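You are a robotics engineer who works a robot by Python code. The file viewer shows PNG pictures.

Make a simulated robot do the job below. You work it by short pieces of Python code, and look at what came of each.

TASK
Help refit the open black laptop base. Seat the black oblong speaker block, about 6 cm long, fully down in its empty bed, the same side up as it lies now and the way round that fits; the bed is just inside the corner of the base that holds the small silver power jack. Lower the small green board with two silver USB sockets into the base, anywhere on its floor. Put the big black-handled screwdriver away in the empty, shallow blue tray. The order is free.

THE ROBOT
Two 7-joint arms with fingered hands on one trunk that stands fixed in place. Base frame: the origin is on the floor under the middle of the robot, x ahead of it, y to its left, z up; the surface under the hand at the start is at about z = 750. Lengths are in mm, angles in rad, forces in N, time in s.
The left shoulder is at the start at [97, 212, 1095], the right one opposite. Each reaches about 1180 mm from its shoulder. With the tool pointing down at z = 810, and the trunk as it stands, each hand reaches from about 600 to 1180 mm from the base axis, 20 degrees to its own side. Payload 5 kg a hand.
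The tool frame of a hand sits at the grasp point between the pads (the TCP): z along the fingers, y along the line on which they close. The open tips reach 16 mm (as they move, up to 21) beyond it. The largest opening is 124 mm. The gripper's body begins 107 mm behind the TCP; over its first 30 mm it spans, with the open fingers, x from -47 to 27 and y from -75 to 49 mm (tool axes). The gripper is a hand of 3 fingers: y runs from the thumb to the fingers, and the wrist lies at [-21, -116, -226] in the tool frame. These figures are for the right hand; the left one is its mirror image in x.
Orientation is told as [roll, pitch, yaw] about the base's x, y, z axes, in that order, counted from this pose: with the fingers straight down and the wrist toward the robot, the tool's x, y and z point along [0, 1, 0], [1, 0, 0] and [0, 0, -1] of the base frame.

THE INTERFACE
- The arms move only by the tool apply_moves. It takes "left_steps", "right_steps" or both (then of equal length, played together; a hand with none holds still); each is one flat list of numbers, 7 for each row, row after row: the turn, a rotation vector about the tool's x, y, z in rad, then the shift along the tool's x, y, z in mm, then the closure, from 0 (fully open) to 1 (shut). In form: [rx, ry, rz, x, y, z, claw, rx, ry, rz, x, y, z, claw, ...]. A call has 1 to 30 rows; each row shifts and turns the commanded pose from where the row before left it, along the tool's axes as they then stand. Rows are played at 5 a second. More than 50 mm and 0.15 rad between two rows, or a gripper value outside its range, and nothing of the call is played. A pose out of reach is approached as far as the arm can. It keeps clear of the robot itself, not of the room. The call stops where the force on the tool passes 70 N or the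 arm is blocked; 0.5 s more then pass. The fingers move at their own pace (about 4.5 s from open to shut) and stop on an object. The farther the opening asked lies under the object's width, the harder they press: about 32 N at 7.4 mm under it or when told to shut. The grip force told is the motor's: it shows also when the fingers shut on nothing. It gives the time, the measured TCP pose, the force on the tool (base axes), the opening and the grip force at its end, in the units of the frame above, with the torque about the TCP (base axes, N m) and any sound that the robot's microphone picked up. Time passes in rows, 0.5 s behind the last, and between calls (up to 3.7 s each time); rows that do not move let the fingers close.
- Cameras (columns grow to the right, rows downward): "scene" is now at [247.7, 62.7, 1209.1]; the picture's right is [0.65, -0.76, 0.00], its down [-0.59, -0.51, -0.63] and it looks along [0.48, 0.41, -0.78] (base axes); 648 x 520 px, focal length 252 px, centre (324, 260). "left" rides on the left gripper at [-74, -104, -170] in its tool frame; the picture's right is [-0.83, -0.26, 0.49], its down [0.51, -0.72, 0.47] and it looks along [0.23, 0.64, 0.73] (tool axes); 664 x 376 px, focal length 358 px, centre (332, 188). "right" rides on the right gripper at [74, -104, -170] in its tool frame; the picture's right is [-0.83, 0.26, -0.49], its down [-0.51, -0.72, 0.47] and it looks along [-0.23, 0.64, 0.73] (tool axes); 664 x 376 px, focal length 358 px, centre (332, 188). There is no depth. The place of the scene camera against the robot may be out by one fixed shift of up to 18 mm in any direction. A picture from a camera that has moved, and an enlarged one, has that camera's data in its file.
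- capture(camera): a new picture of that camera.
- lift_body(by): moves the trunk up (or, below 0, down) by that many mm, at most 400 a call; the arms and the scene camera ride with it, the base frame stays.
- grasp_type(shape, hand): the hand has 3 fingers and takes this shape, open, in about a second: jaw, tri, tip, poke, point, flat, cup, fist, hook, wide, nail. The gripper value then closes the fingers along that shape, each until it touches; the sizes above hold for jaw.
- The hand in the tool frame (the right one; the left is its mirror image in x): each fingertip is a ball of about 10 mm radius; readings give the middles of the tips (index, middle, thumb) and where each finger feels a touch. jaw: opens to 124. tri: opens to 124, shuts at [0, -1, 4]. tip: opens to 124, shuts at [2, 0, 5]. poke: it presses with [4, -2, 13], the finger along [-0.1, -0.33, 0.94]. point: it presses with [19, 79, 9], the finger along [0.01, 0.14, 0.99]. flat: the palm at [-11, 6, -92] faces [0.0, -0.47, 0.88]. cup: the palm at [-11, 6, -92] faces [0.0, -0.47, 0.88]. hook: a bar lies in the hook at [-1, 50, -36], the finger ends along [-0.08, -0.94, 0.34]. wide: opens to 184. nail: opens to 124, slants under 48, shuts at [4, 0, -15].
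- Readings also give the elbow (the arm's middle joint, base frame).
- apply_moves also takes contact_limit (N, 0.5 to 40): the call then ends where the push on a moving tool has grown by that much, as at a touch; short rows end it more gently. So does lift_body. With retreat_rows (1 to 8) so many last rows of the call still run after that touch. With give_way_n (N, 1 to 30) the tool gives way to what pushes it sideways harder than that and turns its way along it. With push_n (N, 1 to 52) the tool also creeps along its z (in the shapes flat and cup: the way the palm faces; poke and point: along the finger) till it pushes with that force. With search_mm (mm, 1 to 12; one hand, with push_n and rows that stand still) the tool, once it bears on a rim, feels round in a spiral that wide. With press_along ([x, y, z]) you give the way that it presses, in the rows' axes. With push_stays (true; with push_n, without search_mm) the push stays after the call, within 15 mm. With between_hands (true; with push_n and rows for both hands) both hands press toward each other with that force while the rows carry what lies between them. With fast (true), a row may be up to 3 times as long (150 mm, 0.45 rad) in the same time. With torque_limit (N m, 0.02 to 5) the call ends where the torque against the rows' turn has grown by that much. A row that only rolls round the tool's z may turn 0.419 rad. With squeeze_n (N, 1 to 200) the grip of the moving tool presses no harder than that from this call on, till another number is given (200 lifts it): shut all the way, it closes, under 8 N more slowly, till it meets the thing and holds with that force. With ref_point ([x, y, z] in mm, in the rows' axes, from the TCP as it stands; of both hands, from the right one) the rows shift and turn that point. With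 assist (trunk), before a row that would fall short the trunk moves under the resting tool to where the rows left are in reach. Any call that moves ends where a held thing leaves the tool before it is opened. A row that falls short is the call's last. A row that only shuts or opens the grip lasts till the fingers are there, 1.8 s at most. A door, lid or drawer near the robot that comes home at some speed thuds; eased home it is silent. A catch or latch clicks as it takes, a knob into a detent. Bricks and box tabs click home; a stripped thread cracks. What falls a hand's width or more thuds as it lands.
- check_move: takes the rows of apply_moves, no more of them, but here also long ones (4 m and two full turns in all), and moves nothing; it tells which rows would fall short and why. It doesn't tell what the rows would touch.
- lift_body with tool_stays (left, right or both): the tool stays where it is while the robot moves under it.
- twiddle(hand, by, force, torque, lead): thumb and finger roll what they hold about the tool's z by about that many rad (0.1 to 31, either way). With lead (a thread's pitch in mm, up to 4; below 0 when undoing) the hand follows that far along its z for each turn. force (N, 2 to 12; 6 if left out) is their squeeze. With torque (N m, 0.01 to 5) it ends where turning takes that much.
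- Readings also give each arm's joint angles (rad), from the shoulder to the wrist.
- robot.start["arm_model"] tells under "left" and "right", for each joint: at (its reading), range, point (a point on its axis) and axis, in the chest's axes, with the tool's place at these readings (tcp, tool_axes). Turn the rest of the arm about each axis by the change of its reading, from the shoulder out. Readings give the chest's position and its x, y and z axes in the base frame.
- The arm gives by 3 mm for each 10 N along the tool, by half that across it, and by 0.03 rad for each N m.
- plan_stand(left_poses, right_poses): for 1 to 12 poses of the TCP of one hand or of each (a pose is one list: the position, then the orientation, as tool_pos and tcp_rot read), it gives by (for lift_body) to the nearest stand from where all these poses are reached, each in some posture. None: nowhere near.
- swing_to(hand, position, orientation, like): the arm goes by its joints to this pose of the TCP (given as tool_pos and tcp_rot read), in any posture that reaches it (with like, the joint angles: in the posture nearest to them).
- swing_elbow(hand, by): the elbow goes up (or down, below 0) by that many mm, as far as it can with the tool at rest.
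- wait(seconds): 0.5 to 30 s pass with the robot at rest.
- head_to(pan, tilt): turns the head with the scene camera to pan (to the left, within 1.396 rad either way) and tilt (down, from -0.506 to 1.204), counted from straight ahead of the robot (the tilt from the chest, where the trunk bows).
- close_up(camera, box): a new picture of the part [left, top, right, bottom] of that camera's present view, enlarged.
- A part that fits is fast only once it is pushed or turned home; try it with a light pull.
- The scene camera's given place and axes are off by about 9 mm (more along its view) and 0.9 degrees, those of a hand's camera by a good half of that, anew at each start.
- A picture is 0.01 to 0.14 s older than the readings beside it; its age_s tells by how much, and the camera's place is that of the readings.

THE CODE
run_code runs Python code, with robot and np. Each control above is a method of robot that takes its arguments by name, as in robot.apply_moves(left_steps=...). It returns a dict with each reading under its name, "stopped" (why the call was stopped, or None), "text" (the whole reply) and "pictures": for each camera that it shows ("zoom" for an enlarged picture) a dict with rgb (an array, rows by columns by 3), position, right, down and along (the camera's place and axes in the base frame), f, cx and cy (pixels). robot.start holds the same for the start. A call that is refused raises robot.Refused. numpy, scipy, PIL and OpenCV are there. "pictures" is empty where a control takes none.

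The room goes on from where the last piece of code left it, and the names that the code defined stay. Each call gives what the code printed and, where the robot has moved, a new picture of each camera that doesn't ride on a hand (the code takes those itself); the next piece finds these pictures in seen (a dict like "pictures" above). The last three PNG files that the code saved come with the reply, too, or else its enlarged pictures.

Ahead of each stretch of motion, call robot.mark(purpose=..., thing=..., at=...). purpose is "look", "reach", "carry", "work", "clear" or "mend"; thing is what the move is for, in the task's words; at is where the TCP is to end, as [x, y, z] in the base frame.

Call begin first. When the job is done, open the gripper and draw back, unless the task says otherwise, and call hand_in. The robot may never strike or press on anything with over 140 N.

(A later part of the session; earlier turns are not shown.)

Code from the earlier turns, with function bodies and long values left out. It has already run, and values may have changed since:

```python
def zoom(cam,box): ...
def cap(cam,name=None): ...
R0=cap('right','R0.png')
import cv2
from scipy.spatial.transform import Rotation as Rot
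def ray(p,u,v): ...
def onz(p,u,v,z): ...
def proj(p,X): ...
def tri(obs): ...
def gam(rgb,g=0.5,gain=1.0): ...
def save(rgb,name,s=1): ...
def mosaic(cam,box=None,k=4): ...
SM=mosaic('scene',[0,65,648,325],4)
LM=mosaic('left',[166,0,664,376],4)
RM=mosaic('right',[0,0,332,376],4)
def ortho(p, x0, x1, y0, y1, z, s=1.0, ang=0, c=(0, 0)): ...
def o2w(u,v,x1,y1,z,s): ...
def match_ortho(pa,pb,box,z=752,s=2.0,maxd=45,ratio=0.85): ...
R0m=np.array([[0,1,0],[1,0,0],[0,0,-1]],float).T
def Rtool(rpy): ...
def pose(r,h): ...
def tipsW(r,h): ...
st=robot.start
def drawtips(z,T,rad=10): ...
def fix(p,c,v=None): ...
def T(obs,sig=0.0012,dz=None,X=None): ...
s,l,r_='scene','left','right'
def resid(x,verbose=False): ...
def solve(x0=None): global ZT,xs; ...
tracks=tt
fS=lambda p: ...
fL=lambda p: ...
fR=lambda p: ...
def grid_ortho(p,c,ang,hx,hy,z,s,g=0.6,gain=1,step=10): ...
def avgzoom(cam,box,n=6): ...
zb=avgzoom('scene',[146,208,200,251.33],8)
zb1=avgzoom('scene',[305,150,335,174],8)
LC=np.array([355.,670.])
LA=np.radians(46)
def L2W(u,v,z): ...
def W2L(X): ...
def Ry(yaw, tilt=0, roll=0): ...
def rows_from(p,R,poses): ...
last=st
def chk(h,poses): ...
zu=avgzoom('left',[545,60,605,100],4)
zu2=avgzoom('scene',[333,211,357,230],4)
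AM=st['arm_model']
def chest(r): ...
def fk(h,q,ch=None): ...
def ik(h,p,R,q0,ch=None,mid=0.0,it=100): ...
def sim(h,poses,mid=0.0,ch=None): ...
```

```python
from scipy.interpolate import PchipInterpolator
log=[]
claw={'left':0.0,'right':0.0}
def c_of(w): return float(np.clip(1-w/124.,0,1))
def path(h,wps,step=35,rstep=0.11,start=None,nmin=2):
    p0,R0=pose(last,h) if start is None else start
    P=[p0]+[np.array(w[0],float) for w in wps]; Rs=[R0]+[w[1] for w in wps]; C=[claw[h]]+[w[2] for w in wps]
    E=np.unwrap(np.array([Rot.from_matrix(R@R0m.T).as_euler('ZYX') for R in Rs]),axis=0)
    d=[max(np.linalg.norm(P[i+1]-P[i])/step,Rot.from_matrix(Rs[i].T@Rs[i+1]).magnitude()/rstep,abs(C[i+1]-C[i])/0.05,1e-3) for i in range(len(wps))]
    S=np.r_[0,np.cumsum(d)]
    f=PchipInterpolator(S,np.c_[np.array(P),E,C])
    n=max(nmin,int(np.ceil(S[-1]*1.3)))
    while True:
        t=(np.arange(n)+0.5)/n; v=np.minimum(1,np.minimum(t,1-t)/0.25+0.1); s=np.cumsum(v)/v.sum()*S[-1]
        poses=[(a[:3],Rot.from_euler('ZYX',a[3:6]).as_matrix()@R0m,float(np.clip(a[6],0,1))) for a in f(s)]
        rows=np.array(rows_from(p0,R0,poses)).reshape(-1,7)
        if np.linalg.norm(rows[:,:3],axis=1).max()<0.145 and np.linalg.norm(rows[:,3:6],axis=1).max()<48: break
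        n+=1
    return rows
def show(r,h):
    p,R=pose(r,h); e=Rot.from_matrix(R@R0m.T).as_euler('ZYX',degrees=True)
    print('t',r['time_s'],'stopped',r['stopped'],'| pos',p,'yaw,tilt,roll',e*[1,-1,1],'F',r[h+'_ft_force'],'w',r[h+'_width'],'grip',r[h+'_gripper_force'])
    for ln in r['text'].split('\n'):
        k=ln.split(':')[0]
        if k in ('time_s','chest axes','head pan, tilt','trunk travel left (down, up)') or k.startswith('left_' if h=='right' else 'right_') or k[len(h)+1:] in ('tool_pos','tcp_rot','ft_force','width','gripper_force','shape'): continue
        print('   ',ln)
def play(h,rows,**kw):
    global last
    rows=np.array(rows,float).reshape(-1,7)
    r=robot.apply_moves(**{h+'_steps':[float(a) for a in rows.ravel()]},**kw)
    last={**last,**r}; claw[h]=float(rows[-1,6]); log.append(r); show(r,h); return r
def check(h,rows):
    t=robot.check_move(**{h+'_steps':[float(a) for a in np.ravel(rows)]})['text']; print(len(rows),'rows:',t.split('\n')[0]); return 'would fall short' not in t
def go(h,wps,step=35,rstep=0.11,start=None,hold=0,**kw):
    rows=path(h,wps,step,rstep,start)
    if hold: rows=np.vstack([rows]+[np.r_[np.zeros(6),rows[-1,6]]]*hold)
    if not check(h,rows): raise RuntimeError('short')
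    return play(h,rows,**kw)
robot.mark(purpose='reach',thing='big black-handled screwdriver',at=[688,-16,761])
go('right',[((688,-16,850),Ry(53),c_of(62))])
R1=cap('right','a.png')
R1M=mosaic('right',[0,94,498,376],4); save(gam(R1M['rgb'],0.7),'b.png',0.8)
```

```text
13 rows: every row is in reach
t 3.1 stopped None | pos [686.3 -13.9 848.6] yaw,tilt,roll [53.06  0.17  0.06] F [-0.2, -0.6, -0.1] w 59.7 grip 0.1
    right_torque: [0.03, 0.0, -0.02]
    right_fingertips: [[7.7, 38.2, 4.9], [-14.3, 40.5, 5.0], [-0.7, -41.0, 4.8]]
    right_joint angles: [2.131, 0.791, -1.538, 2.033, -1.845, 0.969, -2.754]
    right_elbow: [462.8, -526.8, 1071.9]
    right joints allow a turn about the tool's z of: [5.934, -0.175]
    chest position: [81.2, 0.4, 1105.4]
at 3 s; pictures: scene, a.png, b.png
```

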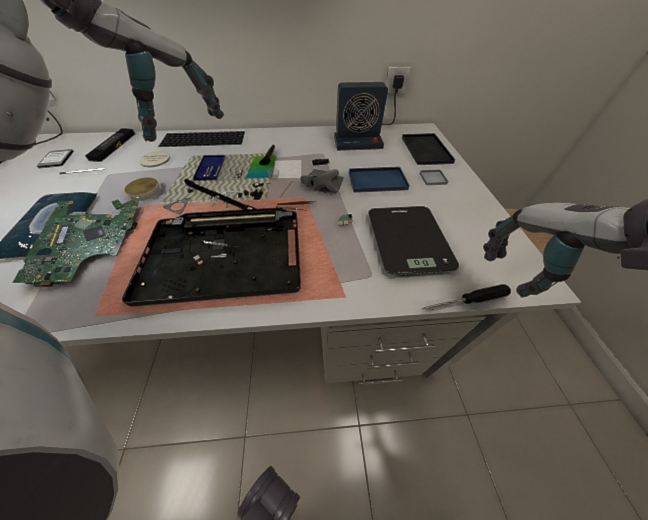

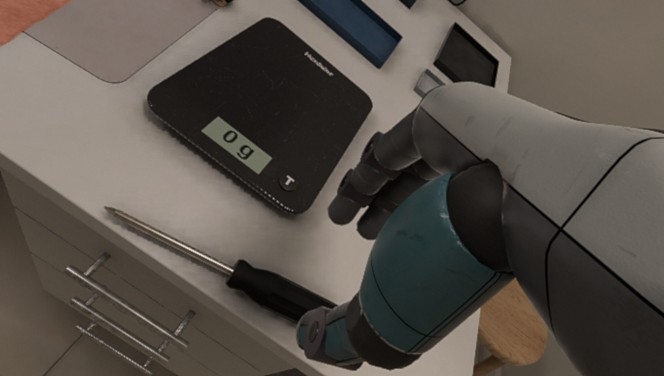

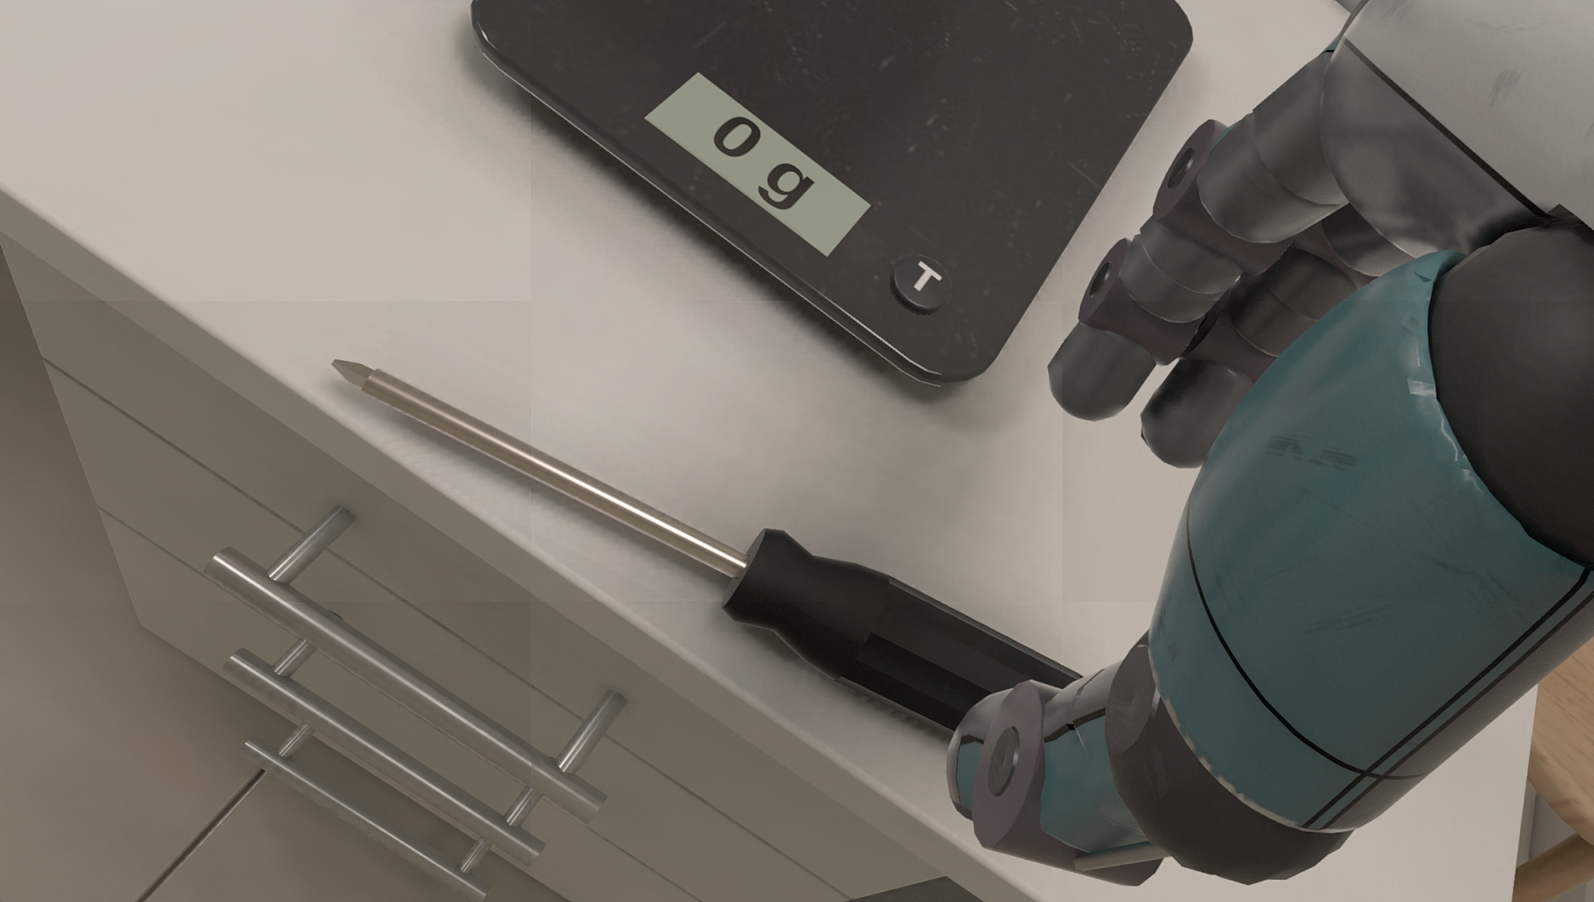

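```python
def crop(p,box,s=2):
    q=dict(p); q['rgb']=cv2.resize(p['rgb'][box[1]:box[3],box[0]:box[2]],None,fx=s,fy=s,interpolation=cv2.INTER_CUBIC)
    q['f']=p['f']*s;q['cx']=(p['cx']-box[0])*s;q['cy']=(p['cy']-box[1])*s; return q
sc=crop(SM,[1560,700,2080,1020],3); save(gam(sc['rgb'],0.7),'a.png')
zt=zoom('right',[270,0,436,94]); save(gam(zt['rgb'],0.7),'b.png',2)
print(R1['position'],pose(last,'right')[0]+pose(last,'right')[1]@[74,-104,-170])
print(R0['position'],pose(st,'right')[0]+pose(st,'right')[1]@[74,-104,-170])
print(seen['scene']['position'],seen['scene']['along'])
print(last['left_tool_pos'],fk('right',last['right_joint angles'])[0])
```

```text
[ 567.1  -53.3 1019. ] [ 564.48  -53.05 1018.36]
[ 717.1  220.  1236.3] [ 716.9   221.37 1235.42]
[ 248.1   62.5 1207.8] [ 0.48  0.41 -0.78]
[492.0, 618.5, 988.8] [688.06 -14.45 848.42]
at 3 s; pictures: a.png, b.png
```

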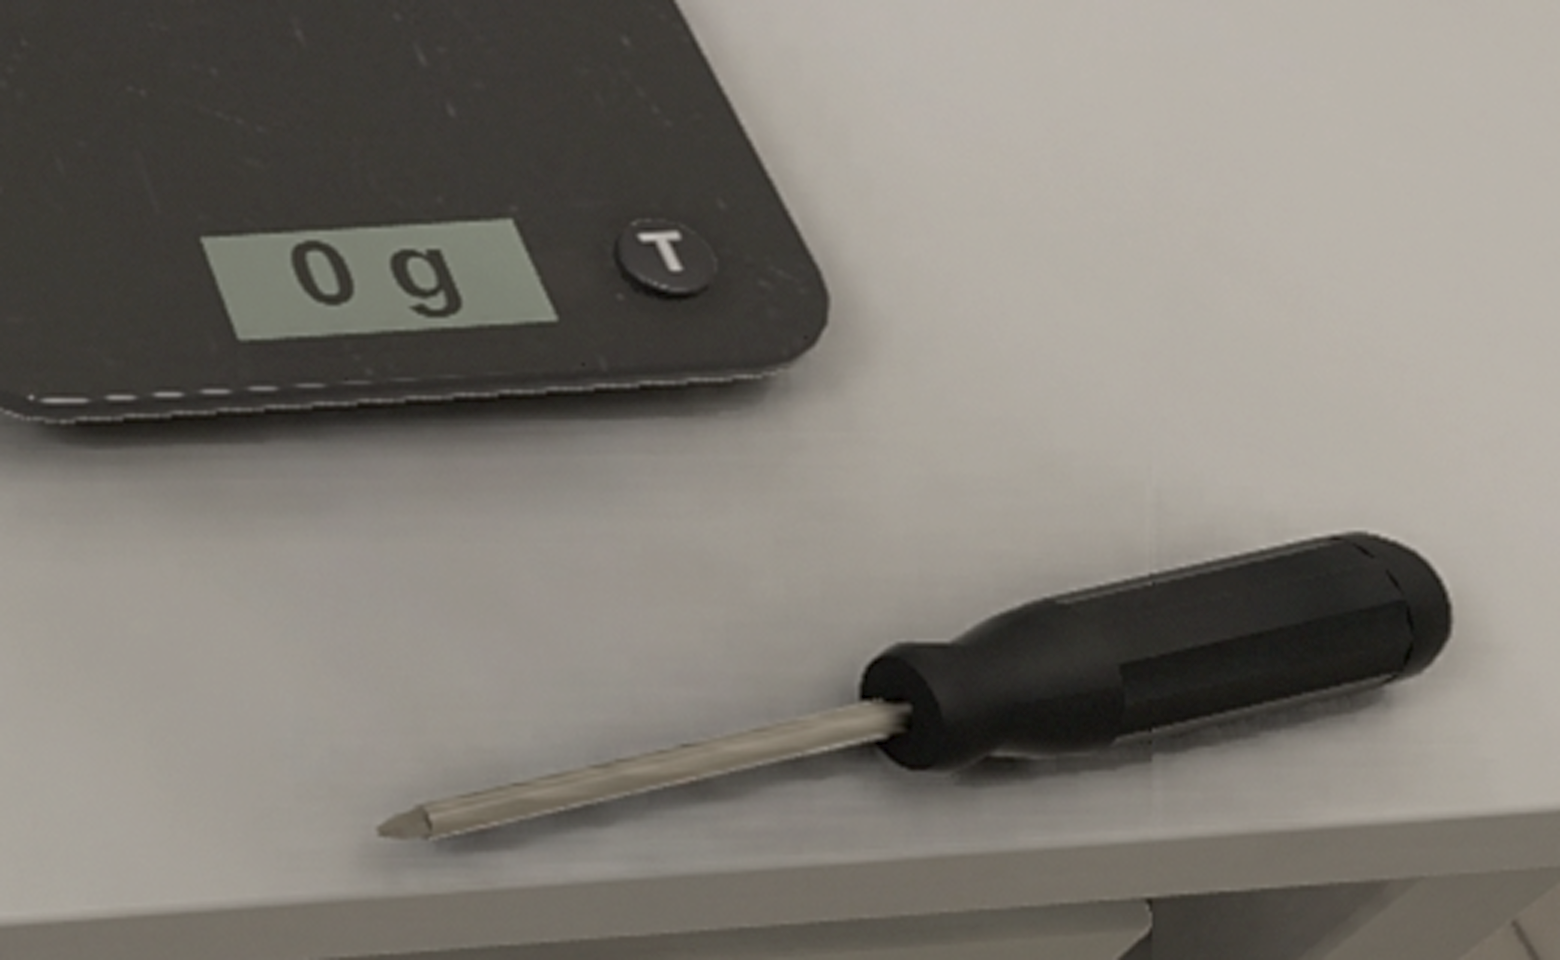

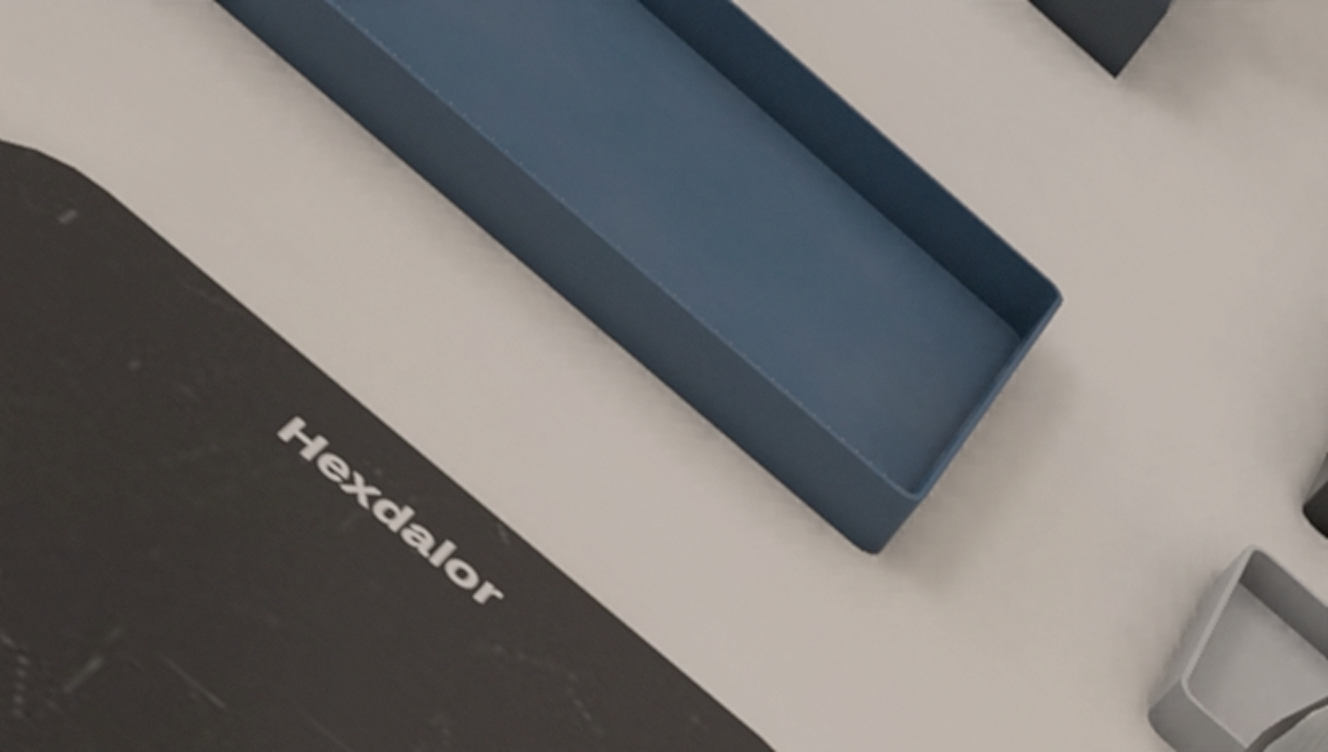

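```python
k=1/0.8
for a,b in [((201,237),(698,72)),((513,218),(871,206)),((558,320),(829,256)),((240,340),(644,118)),((378,830),(334,363))]:
    T([(s,sc,*a),(r_,R1M,b[0]*k,b[1]*k)])
tracks[0]['obs'].append((r_,zt,1116/2,77/2))
T([(r_,RM,193,1366),(r_,zt,68/2,216/2),(l,LM,1626,97)])
tracks[7]['obs'].append((r_,zt,918/2,498/2))
solve(xs)
tipS=tri([(fS(sc),378,830),(fR(R1M),334*k,363*k)]);neck=tri([(fS(sc),897,716),(fR(R1M),742*k,568*k)]);rib=tri([(fS(sc),1120,663),(fR(R1M),871*k,633*k)])
print(tipS,neck,rib)
ax=neck[0]-tipS[0];print(np.linalg.norm(ax),np.degrees(np.arctan2(ax[1],ax[0])));ax/=np.linalg.norm(ax)
r=robot.capture(camera='scene');print(r['text'])
def draw_sd(q,tip,ax,prof,g=0.6):
    im=gam(q['rgb'],g).copy();a=np.cross(ax,[0,0,1.]);a/=np.linalg.norm(a);b=np.cross(a,ax)
    for d,rad in prof:
        pts=proj(q,[tip+ax*d+rad*(np.cos(t)*a+np.sin(t)*b) for t in np.linspace(0,2*np.pi,40)])
        cv2.polylines(im,[np.round(pts).astype(np.int32)],True,(255,0,0),1,cv2.LINE_AA)
    return im
prof=[(0,1),(8,2.6),(97,9),(130,12),(187,12),(195,7)]
save(draw_sd(fS(sc),tipS[0],ax,prof),'a.png');save(draw_sd(fR(R1M),tipS[0],ax,prof)[350:1050,350:1450],'b.png')
TC=np.array([903,381.])
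save(np.vstack([np.hstack([grid_ortho(fS(SM),TC,np.radians(45.4),70,100,765.5,3.5),grid_ortho(fR(RM),TC,np.radians(45.4),70,100,765.5,3.5)]),np.hstack([grid_ortho(fL(LM),TC,np.radians(45.4),70,100,765.5,3.5),grid_ortho(fR(zt),TC,np.radians(45.4),70,100,765.5,3.5)])]),'c.png')
```

```text
[[  8.64 -10.16   9.68  -1.07  12.84  -0.04]
 [ -4.26   0.86  10.47   1.65   0.78  -5.11]
 [ -1.12   0.47  -5.48   7.78  -6.71  -4.95]] 751.8771690845068 26.335217950849124
[[1.98 1.37 1.31 2.3  2.57 1.7 ]
 [1.17 0.97 1.72 2.75 3.42 2.28]
 [1.03 1.04 1.32 2.44 2.53 2.99]] 1.2621092594078112
(array([572.97,  69.47, 763.39]), array([0.05, 0.05])) (array([650.56,  12.46, 763.2 ]), array([0.17, 0.17])) (array([671.67, -10.38, 778.11]), array([0.07, 0.07]))
96.2794351787852 -36.30871346069492
taken
at 3 s; pictures: a.png, b.png, c.png
```

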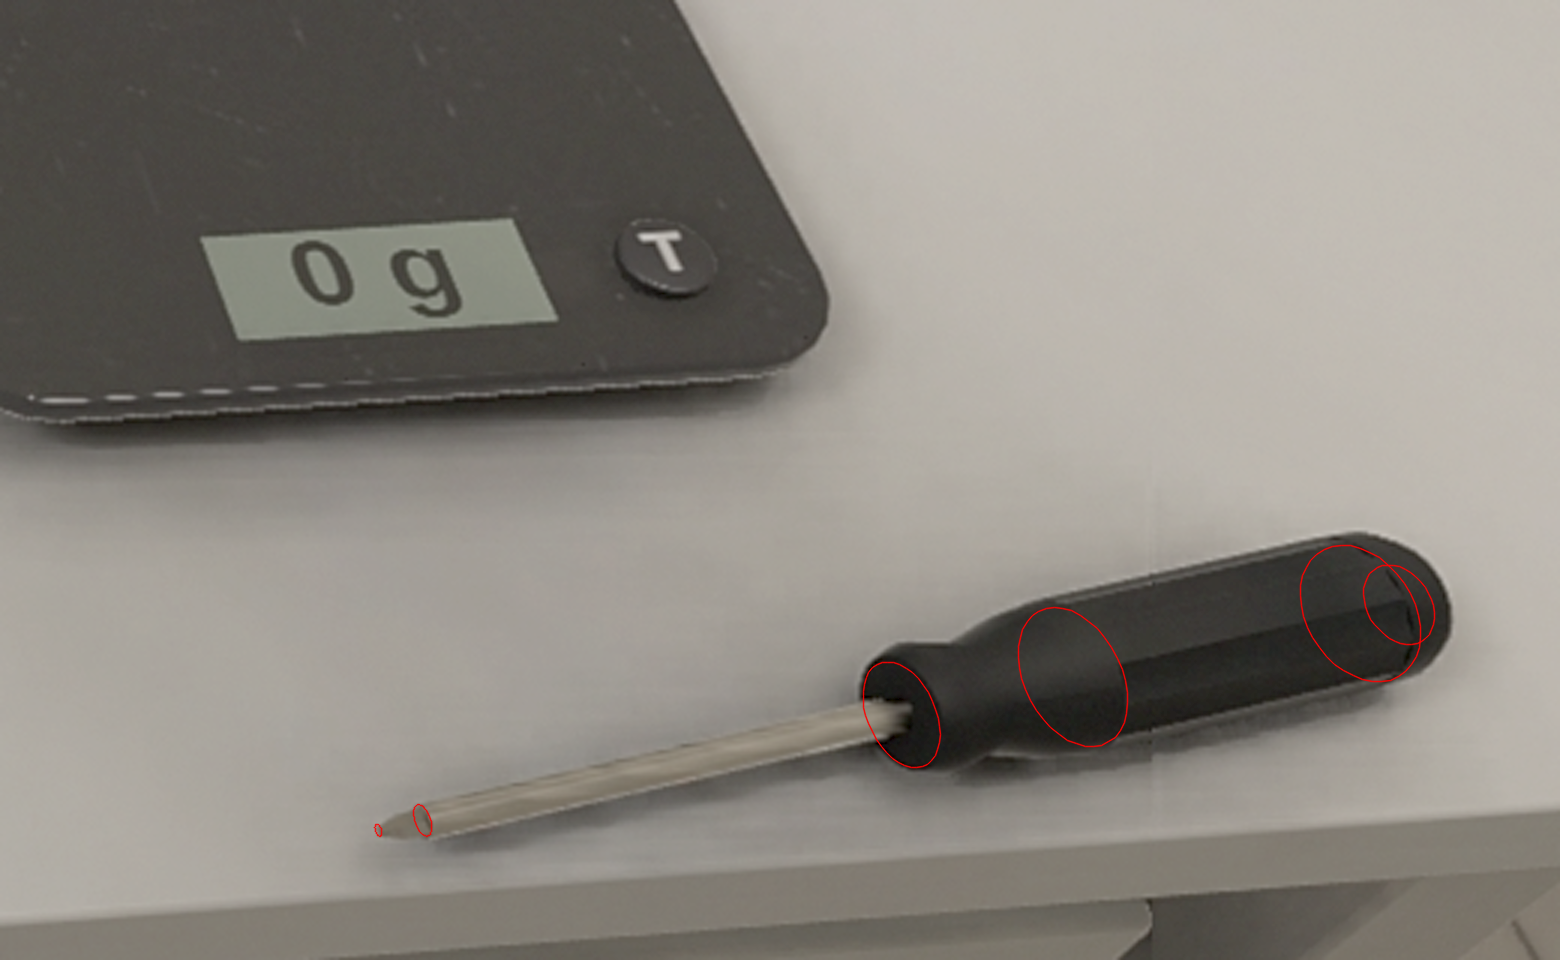

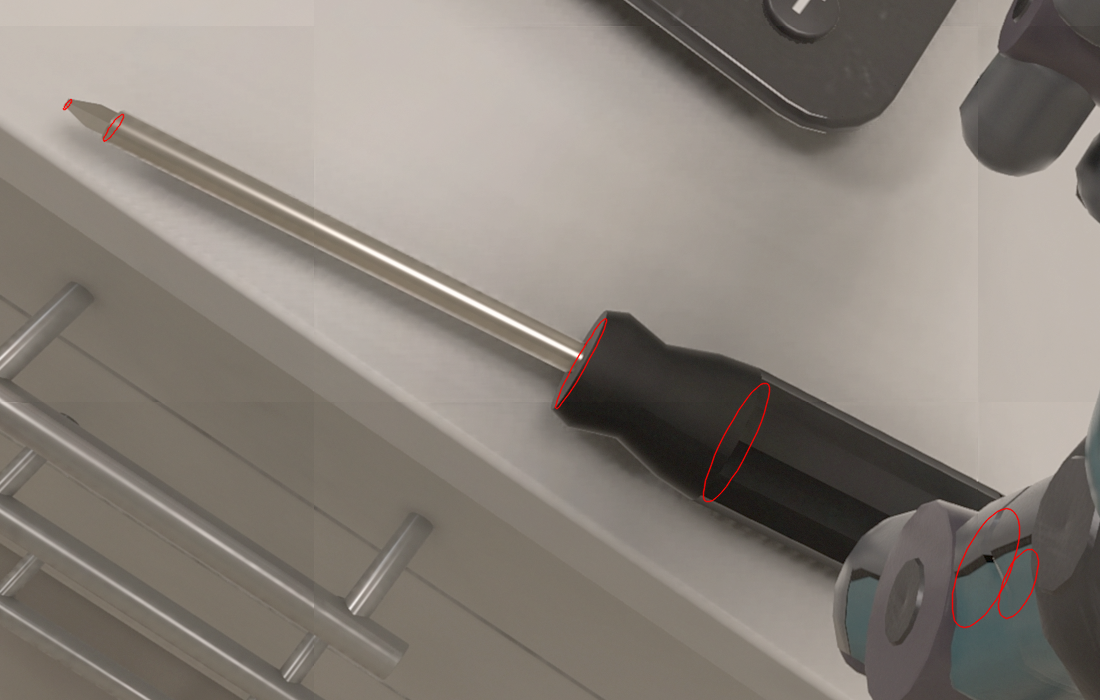

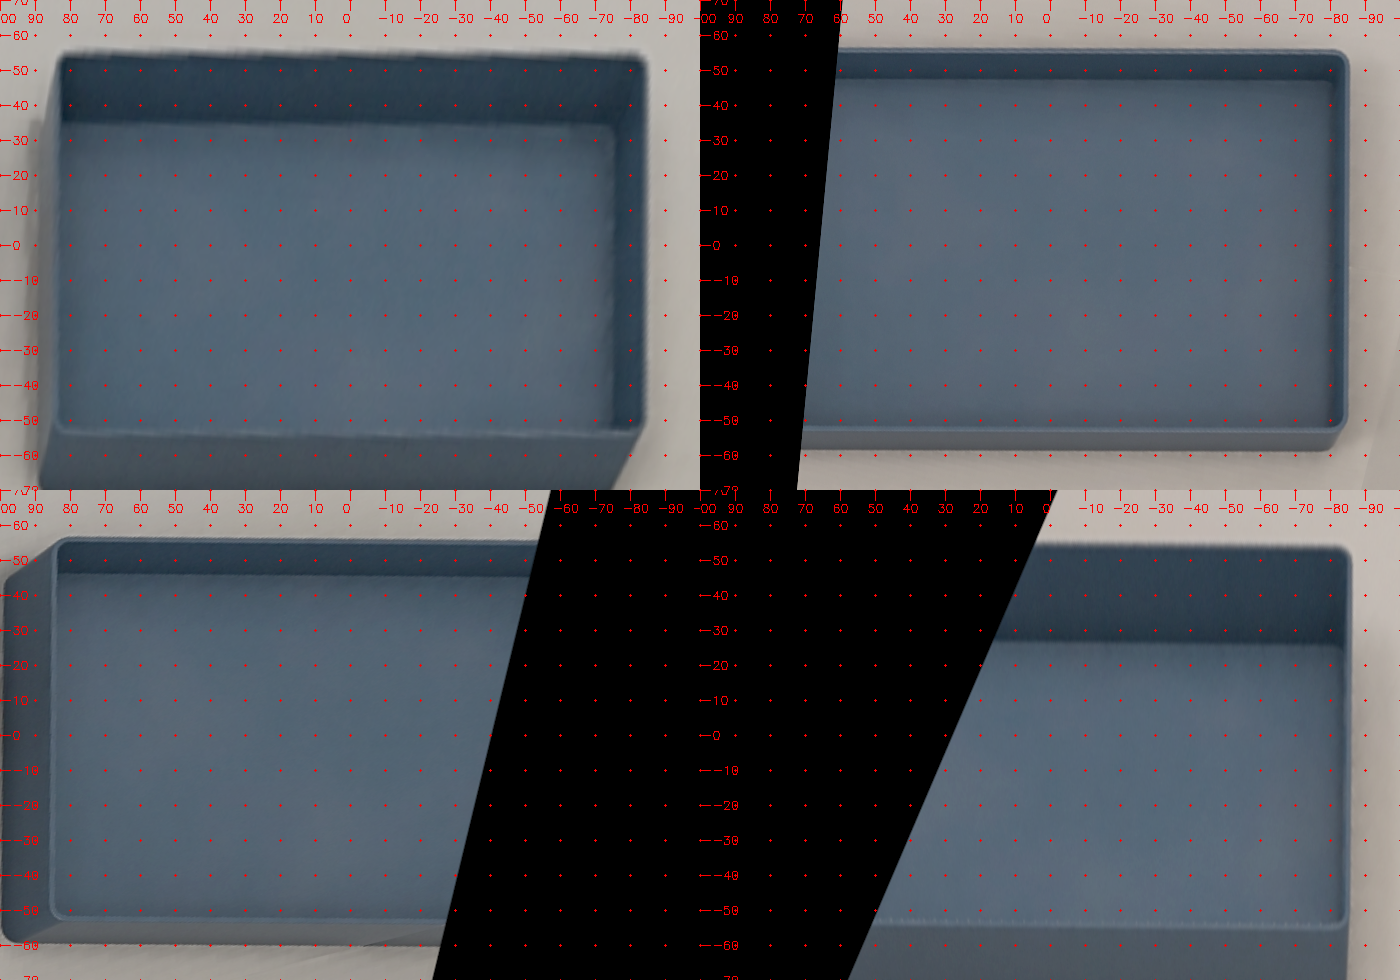

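```python
G=tipS[0]+ax*141; print(G)
robot.mark(purpose='reach',thing='big black-handled screwdriver',at=[float(G[0]),float(G[1]),768.5])
go('right',[((G[0]+0.3,G[1]+0.4,768.5),Ry(53.7),c_of(44))],step=20,start=(np.array([687.6,-14.3,849]),pose(last,'right')[1]))
play('right',[[0,0,0,0,0,0,c_of(14)]]*2,squeeze_n=20)
p=cap('right','a.png')
z=zoom('scene',[420,250,528,337]);save(gam(z['rgb'],0.7),'b.png',1.5)
```

```text
[686.6  -14.02 763.11]
6 rows: every row is in reach
t 4.8 stopped None | pos [687.2 -14.3 770.4] yaw,tilt,roll [53.63 -0.11  0.17] F [-0.5, 0.4, -1.0] w 45.1 grip 0.1
    right_torque: [-0.01, -0.03, 0.0]
    right_fingertips: [[8.9, 30.1, 4.6], [-14.3, 32.8, 5.0], [-0.1, -31.3, 3.8]]
    right_joint angles: [2.028, 0.782, -1.593, 2.005, -1.963, 0.885, -2.754]
    right_elbow: [456.3, -524.3, 1035.1]
    right joints allow a turn about the tool's z of: [5.934, -0.175]
    chest position: [81.5, 1.2, 1107.6]
t 6.3 stopped None | pos [687.3 -14.4 770.6] yaw,tilt,roll [53.46 -0.    0.06] F [0.0, -0.2, -0.4] w 22.2 grip 20.4
    right_mean force: [0.03, 0.1, 0.25]
    right_torque: [0.02, 0.02, -0.03]
    right_fingertips: [[9.2, 18.9, 4.9], [-16.0, 20.2, 4.2], [-0.2, -21.0, 2.6]]
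    right_touch: [[8.3, 12.1, 5.7], [-16.7, 14.1, 4.5], [-0.5, -14.3, 2.9]]
    right_joint angles: [2.028, 0.782, -1.592, 2.005, -1.963, 0.885, -2.754]
    right_elbow: [456.3, -524.3, 1035.1]
    right joints allow a turn about the tool's z of: [5.934, -0.175]
    chest position: [81.6, 1.2, 1107.6]
at 6 s; pictures: scene, a.png, b.png
```

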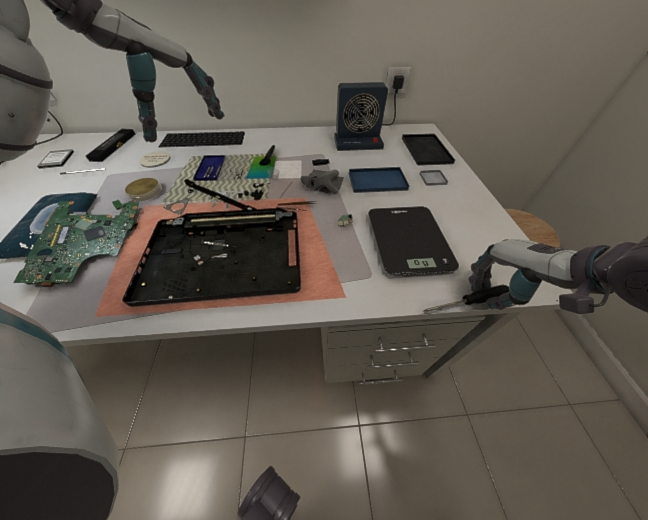

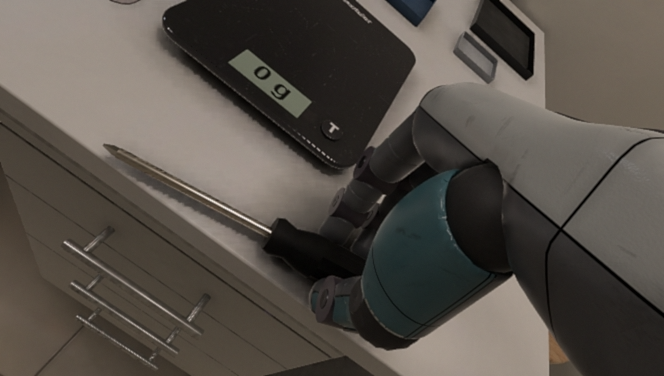

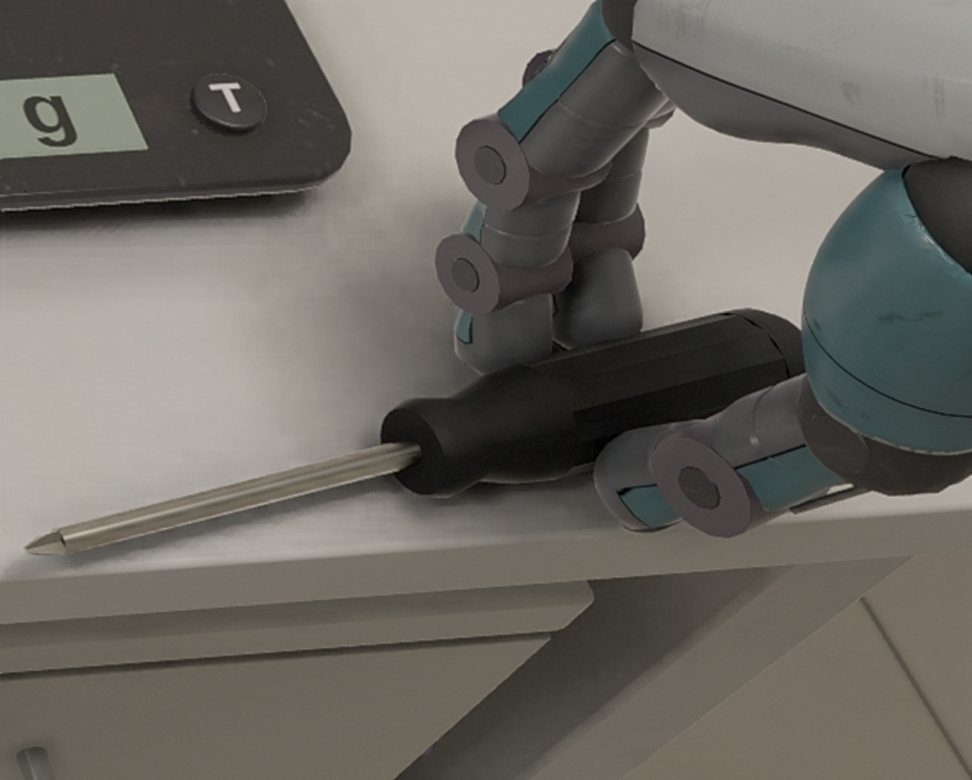

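```python
def toTool(X,h):
    p,R=pose(last,h); return (np.asarray(X)-p)@R
t1=tri([(fS(z),26/1.5,548/1.5),(fR(p),103,145)]);n1=tri([(fS(z),412/1.5,453/1.5),(fR(p),270,232)])
print(t1,n1,toTool(t1[0],'right'),toTool(n1[0],'right'))
ta=np.radians(45.4); eb_=np.array([np.cos(ta),np.sin(ta)]); ea_=np.array([-np.sin(ta),np.cos(ta)])
E=TC+ea_*(-83.5+9)+eb_*(-52+13.5); th=np.radians(30.6); dd=ea_*np.cos(th)+eb_*np.sin(th)
tt_=toTool(t1[0],'right'); off=np.degrees(np.arctan2(tt_[1],tt_[0]))
yawT=np.degrees(np.arctan2(dd[1],dd[0]))-90-off; GT=E+dd*56.5; print(GT,yawT,off)
robot.mark(purpose='carry',thing='big black-handled screwdriver',at=[float(GT[0]),float(GT[1]),773])
p0,_=pose(last,'right'); c=claw['right']
go('right',[((p0[0],p0[1],800),Ry(53.5),c),((760,100,850),Ry(40),c),((GT[0]-15,GT[1]-25,825),Ry(yawT+2),c),((GT[0],GT[1],795),Ry(yawT),c)],step=30)
p=cap('right','a.png')
zs=zoom('scene',[330,135,438,222]);save(gam(zs['rgb'],0.7),'b.png',1.5)
zr=zoom('right',[60,90,392,278]);save(gam(zr['rgb'],0.7),'c.png',1.5)
```

```text
(array([569.34,  64.79, 763.93]), array([0.86, 0.86])) (array([648.06,   9.61, 764.56]), array([0.46, 0.46])) [141.91  -6.62   6.81] [45.82 -4.07  6.09]
[914.58 355.9 ] 17.469517079793096 -2.6695170797930854
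22 rows: every row is in reach
t 11.2 stopped None | pos [910.9 356.6 793.9] yaw,tilt,roll [17.99 -0.11 -0.23] F [0.2, -0.3, -1.3] w 22.4 grip 20.2
    right_torque: [0.06, -0.05, -0.01]
    right_fingertips: [[8.4, 20.0, 5.1], [-16.0, 20.2, 4.2], [-0.2, -21.0, 2.6]]
    right_touch: [[8.2, 12.5, 5.1], [-15.4, 11.2, 3.8], [0.7, -12.9, 2.4]]
    right_joint angles: [2.094, -0.253, -1.585, 0.77, -2.119, 1.047, -2.285]
    right_elbow: [549.9, -55.7, 1051.5]
    right joints allow a turn about the tool's z of: [0.349, -0.349]
    chest position: [80.2, -0.9, 1104.5]
at 11 s; pictures: scene, a.png, b.png, c.png
```

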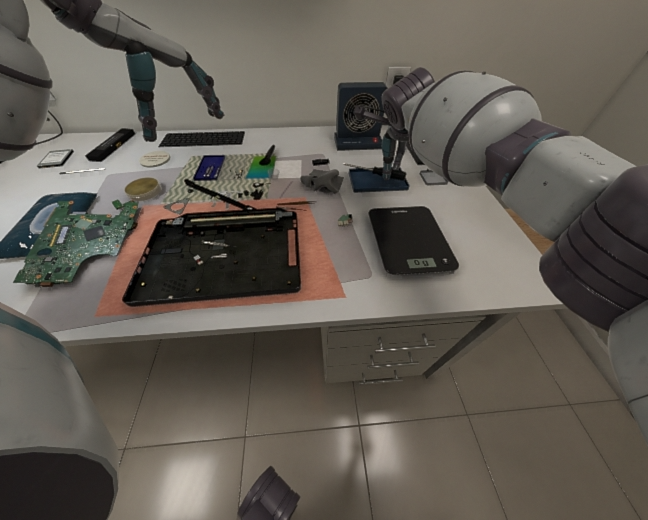

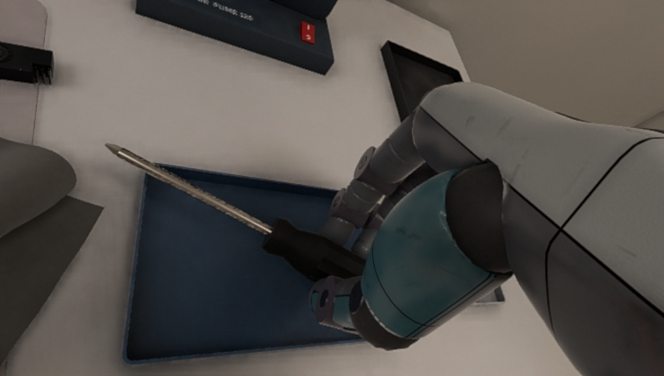

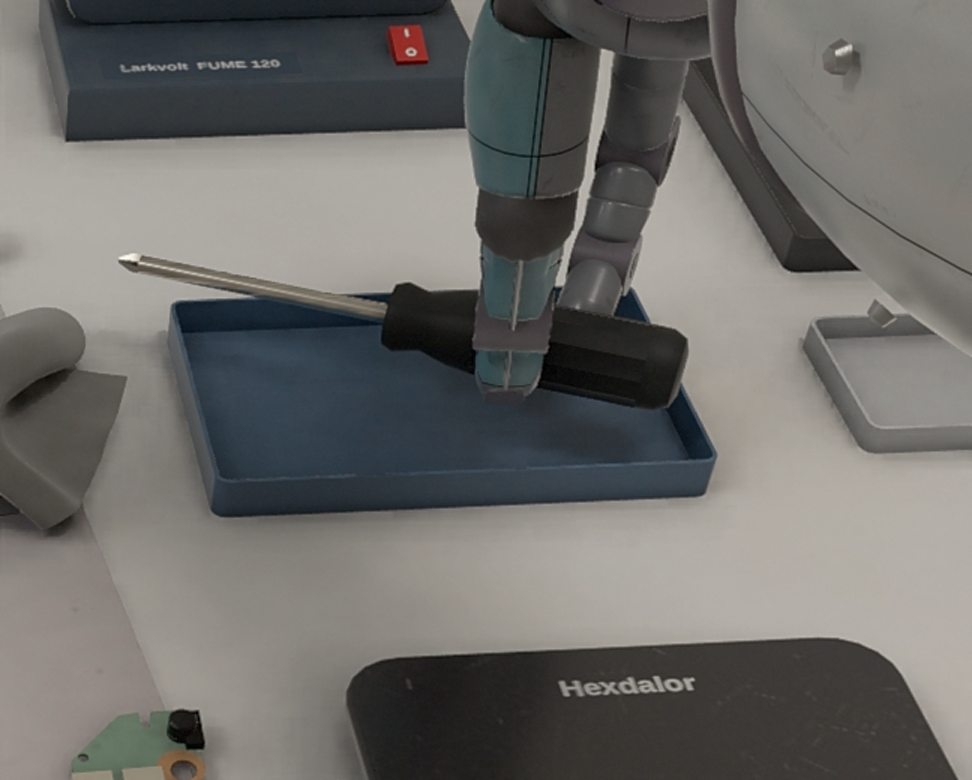

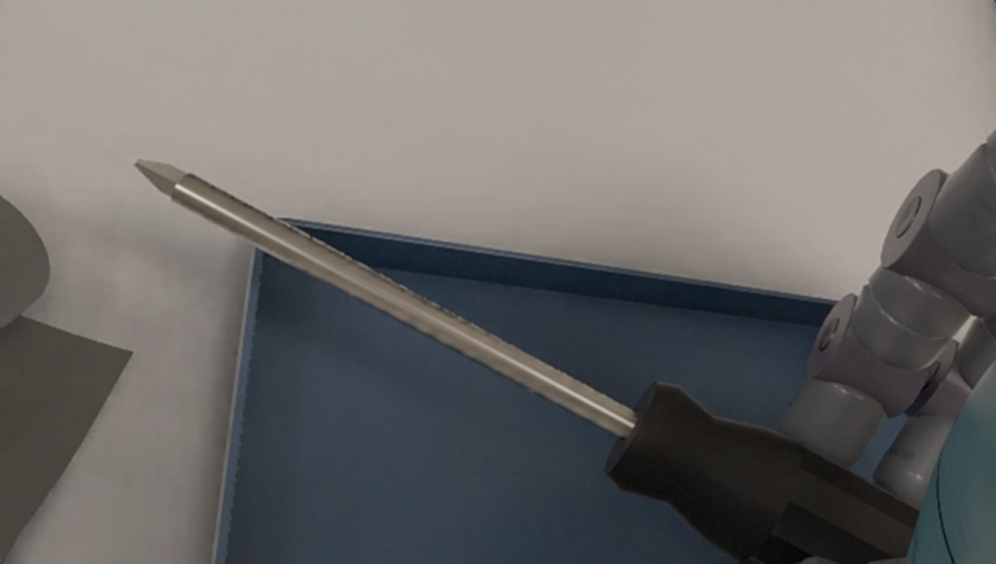

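```python
k=1/1.5
qs,qr=fS(zs),fR(zr)
t1=tri([(qs,118*k,261*k),(qr,136*k,162*k)]);n1=tri([(qs,390*k,313*k),(qr,630*k,425*k)])
cNL=tri([(qs,211*k,477*k),(fR(p),124,362)])
sw=tri([(qs,411*k,52*k),(fR(p),308,37.5)])
def toTray(X): return np.array([(X[:2]-TC)@ea_,(X[:2]-TC)@eb_,X[2]])
print(toTray(t1[0]),t1[1],toTray(n1[0]),n1[1],toTray(cNL[0]),cNL[1],sw)
ax2=n1[0]-t1[0];print(np.linalg.norm(ax2));ax2/=np.linalg.norm(ax2)
print('end',toTray(t1[0]+ax2*197))
for u,v in [(172,302),(211,477),(717,459)]: print(toTray(onz(qs,u*k,v*k,765.5)))
print(toTray(onz(qs,683*k,370*k,787)))
print(zr['position'],pose(last,'right')[0]+pose(last,'right')[1]@[74,-104,-170])
save(draw_sd(crop(qs,[50,120,520,380],3),t1[0],ax2,[(0,1),(8,2.6),(97,9),(130,12),(187,12),(197,8)]),'a.png')
zrb=avgzoom('right',[0,30,110,92],5); save(gam(zrb['rgb'],0.6,2.5),'b.png',2)
R2M=mosaic('right',[0,0,332,94],4)
```

```text
[104.53  50.59 784.53] [0.41 0.41] [ 18.14   6.66 787.32] [0.26 0.26] [ 84.96 -51.54 765.95] [1.75 1.75] (array([1071.2 ,  502.74,  779.99]), array([0.13, 0.13]))
96.95814423449619
end [-71.   -38.67 790.2 ]
[ 83.46  54.85 765.5 ]
[ 86.53 -50.6  765.5 ]
[-83.74 -53.15 765.5 ]
[-72.19 -33.59 787.  ]
[791.2 394.  962.9] [789.24 395.61 963.81]
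at 11 s; pictures: a.png, b.png
```

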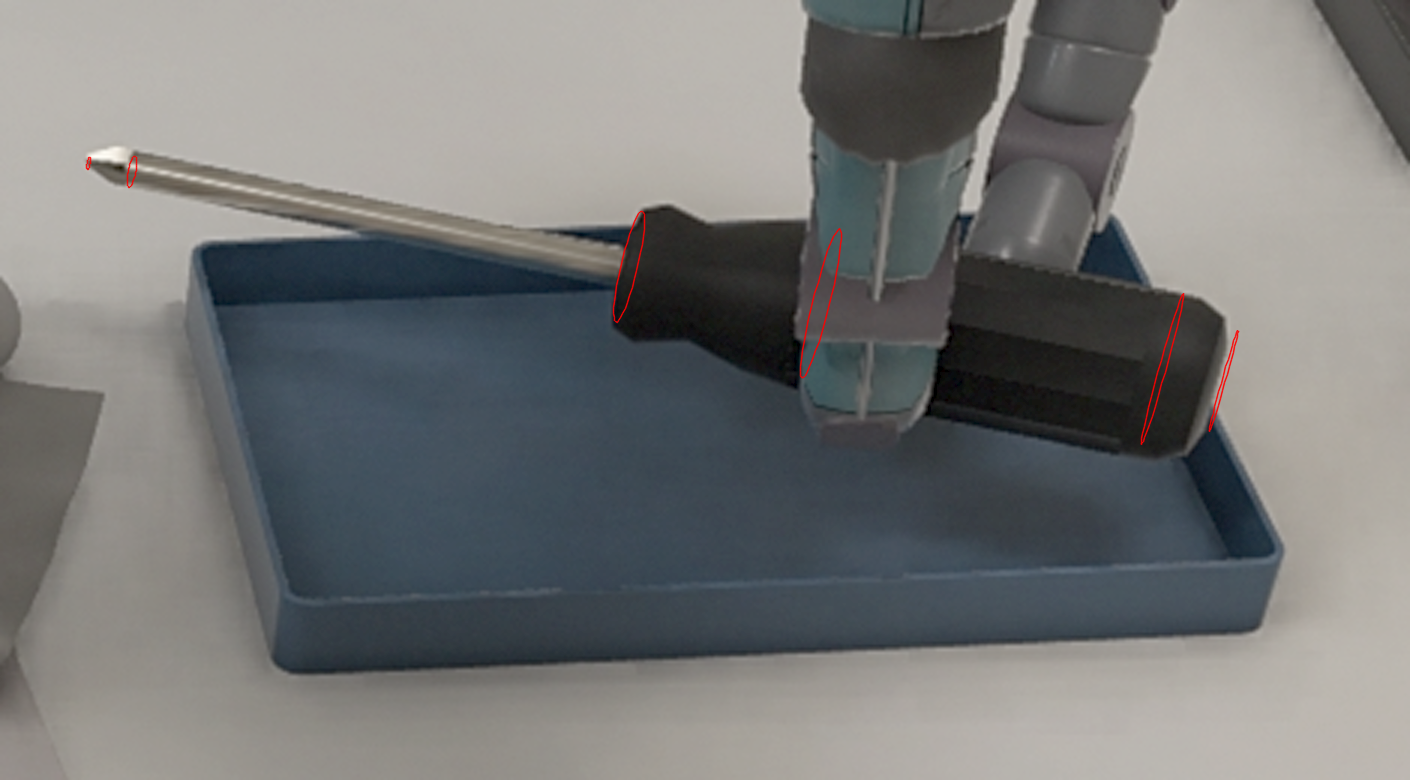

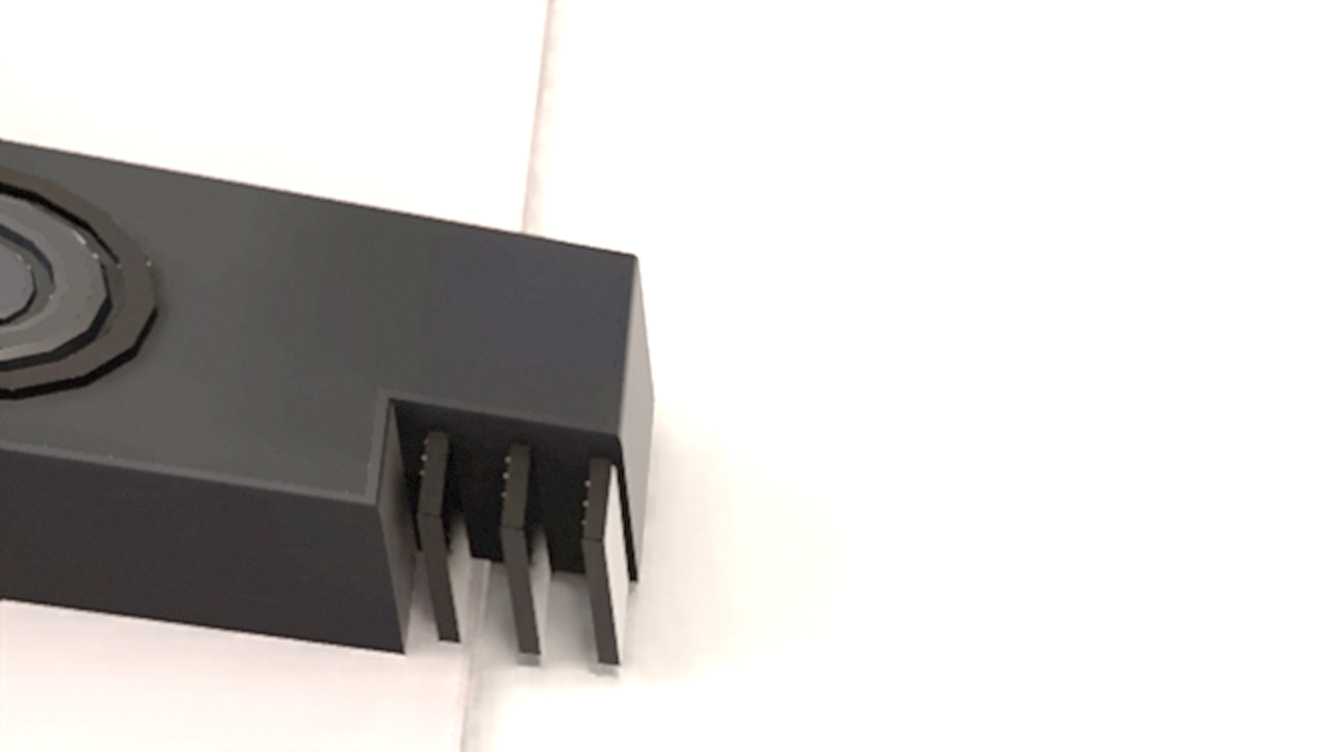

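```python
p0,R_=pose(last,'right'); c=claw['right']
tg=p0[:2]+ea_*(-8)
robot.mark(purpose='carry',thing='big black-handled screwdriver',at=[float(tg[0]),float(tg[1]),773])
go('right',[((tg[0],tg[1],786),Ry(21.8,0,1.8),c),((tg[0],tg[1],768),Ry(21.8,0,1.8),c)],step=3,rstep=0.03,contact_limit=2.0)
p=cap('right','a.png')
zs=zoom('scene',[330,135,438,222]);save(gam(zs['rgb'],0.7),'b.png',1.5)
zr=zoom('right',[60,90,392,278]);save(gam(zr['rgb'],0.7),'c.png',1.5)
```

```text
13 rows: every row is in reach
t 14.1 stopped stopped in row 12 (right hand): the force on the tool changed by as much as was asked; the commanded pose now lies on the row's line, as far along as the tool got | pos [918.5 352.5 771.3] yaw,tilt,roll [21.72  0.29  1.72] F [0.6, -0.2, -0.1] w 22.4 grip 20.5
    right_torque: [0.0, 0.0, 0.01]
    right_fingertips: [[8.4, 20.0, 5.1], [-16.0, 20.2, 4.2], [-0.2, -21.0, 2.6]]
    right_touch: [[7.8, 12.2, 5.5], [-15.6, 11.9, 4.1], [0.0, -12.7, 3.0]]
    right_joint angles: [2.059, -0.229, -1.574, 0.761, -2.093, 0.967, -2.372]
    right_elbow: [551.8, -67.7, 1034.7]
    right joints allow a turn about the tool's z of: [0.524, -0.349]
    chest position: [80.0, -1.0, 1104.5]
    stopped in row 12 (right hand): the force on the tool changed by as much as was asked; the commanded pose now lies on the row's line, as far along as the tool got
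at 14 s; pictures: scene, a.png, b.png, c.png
```

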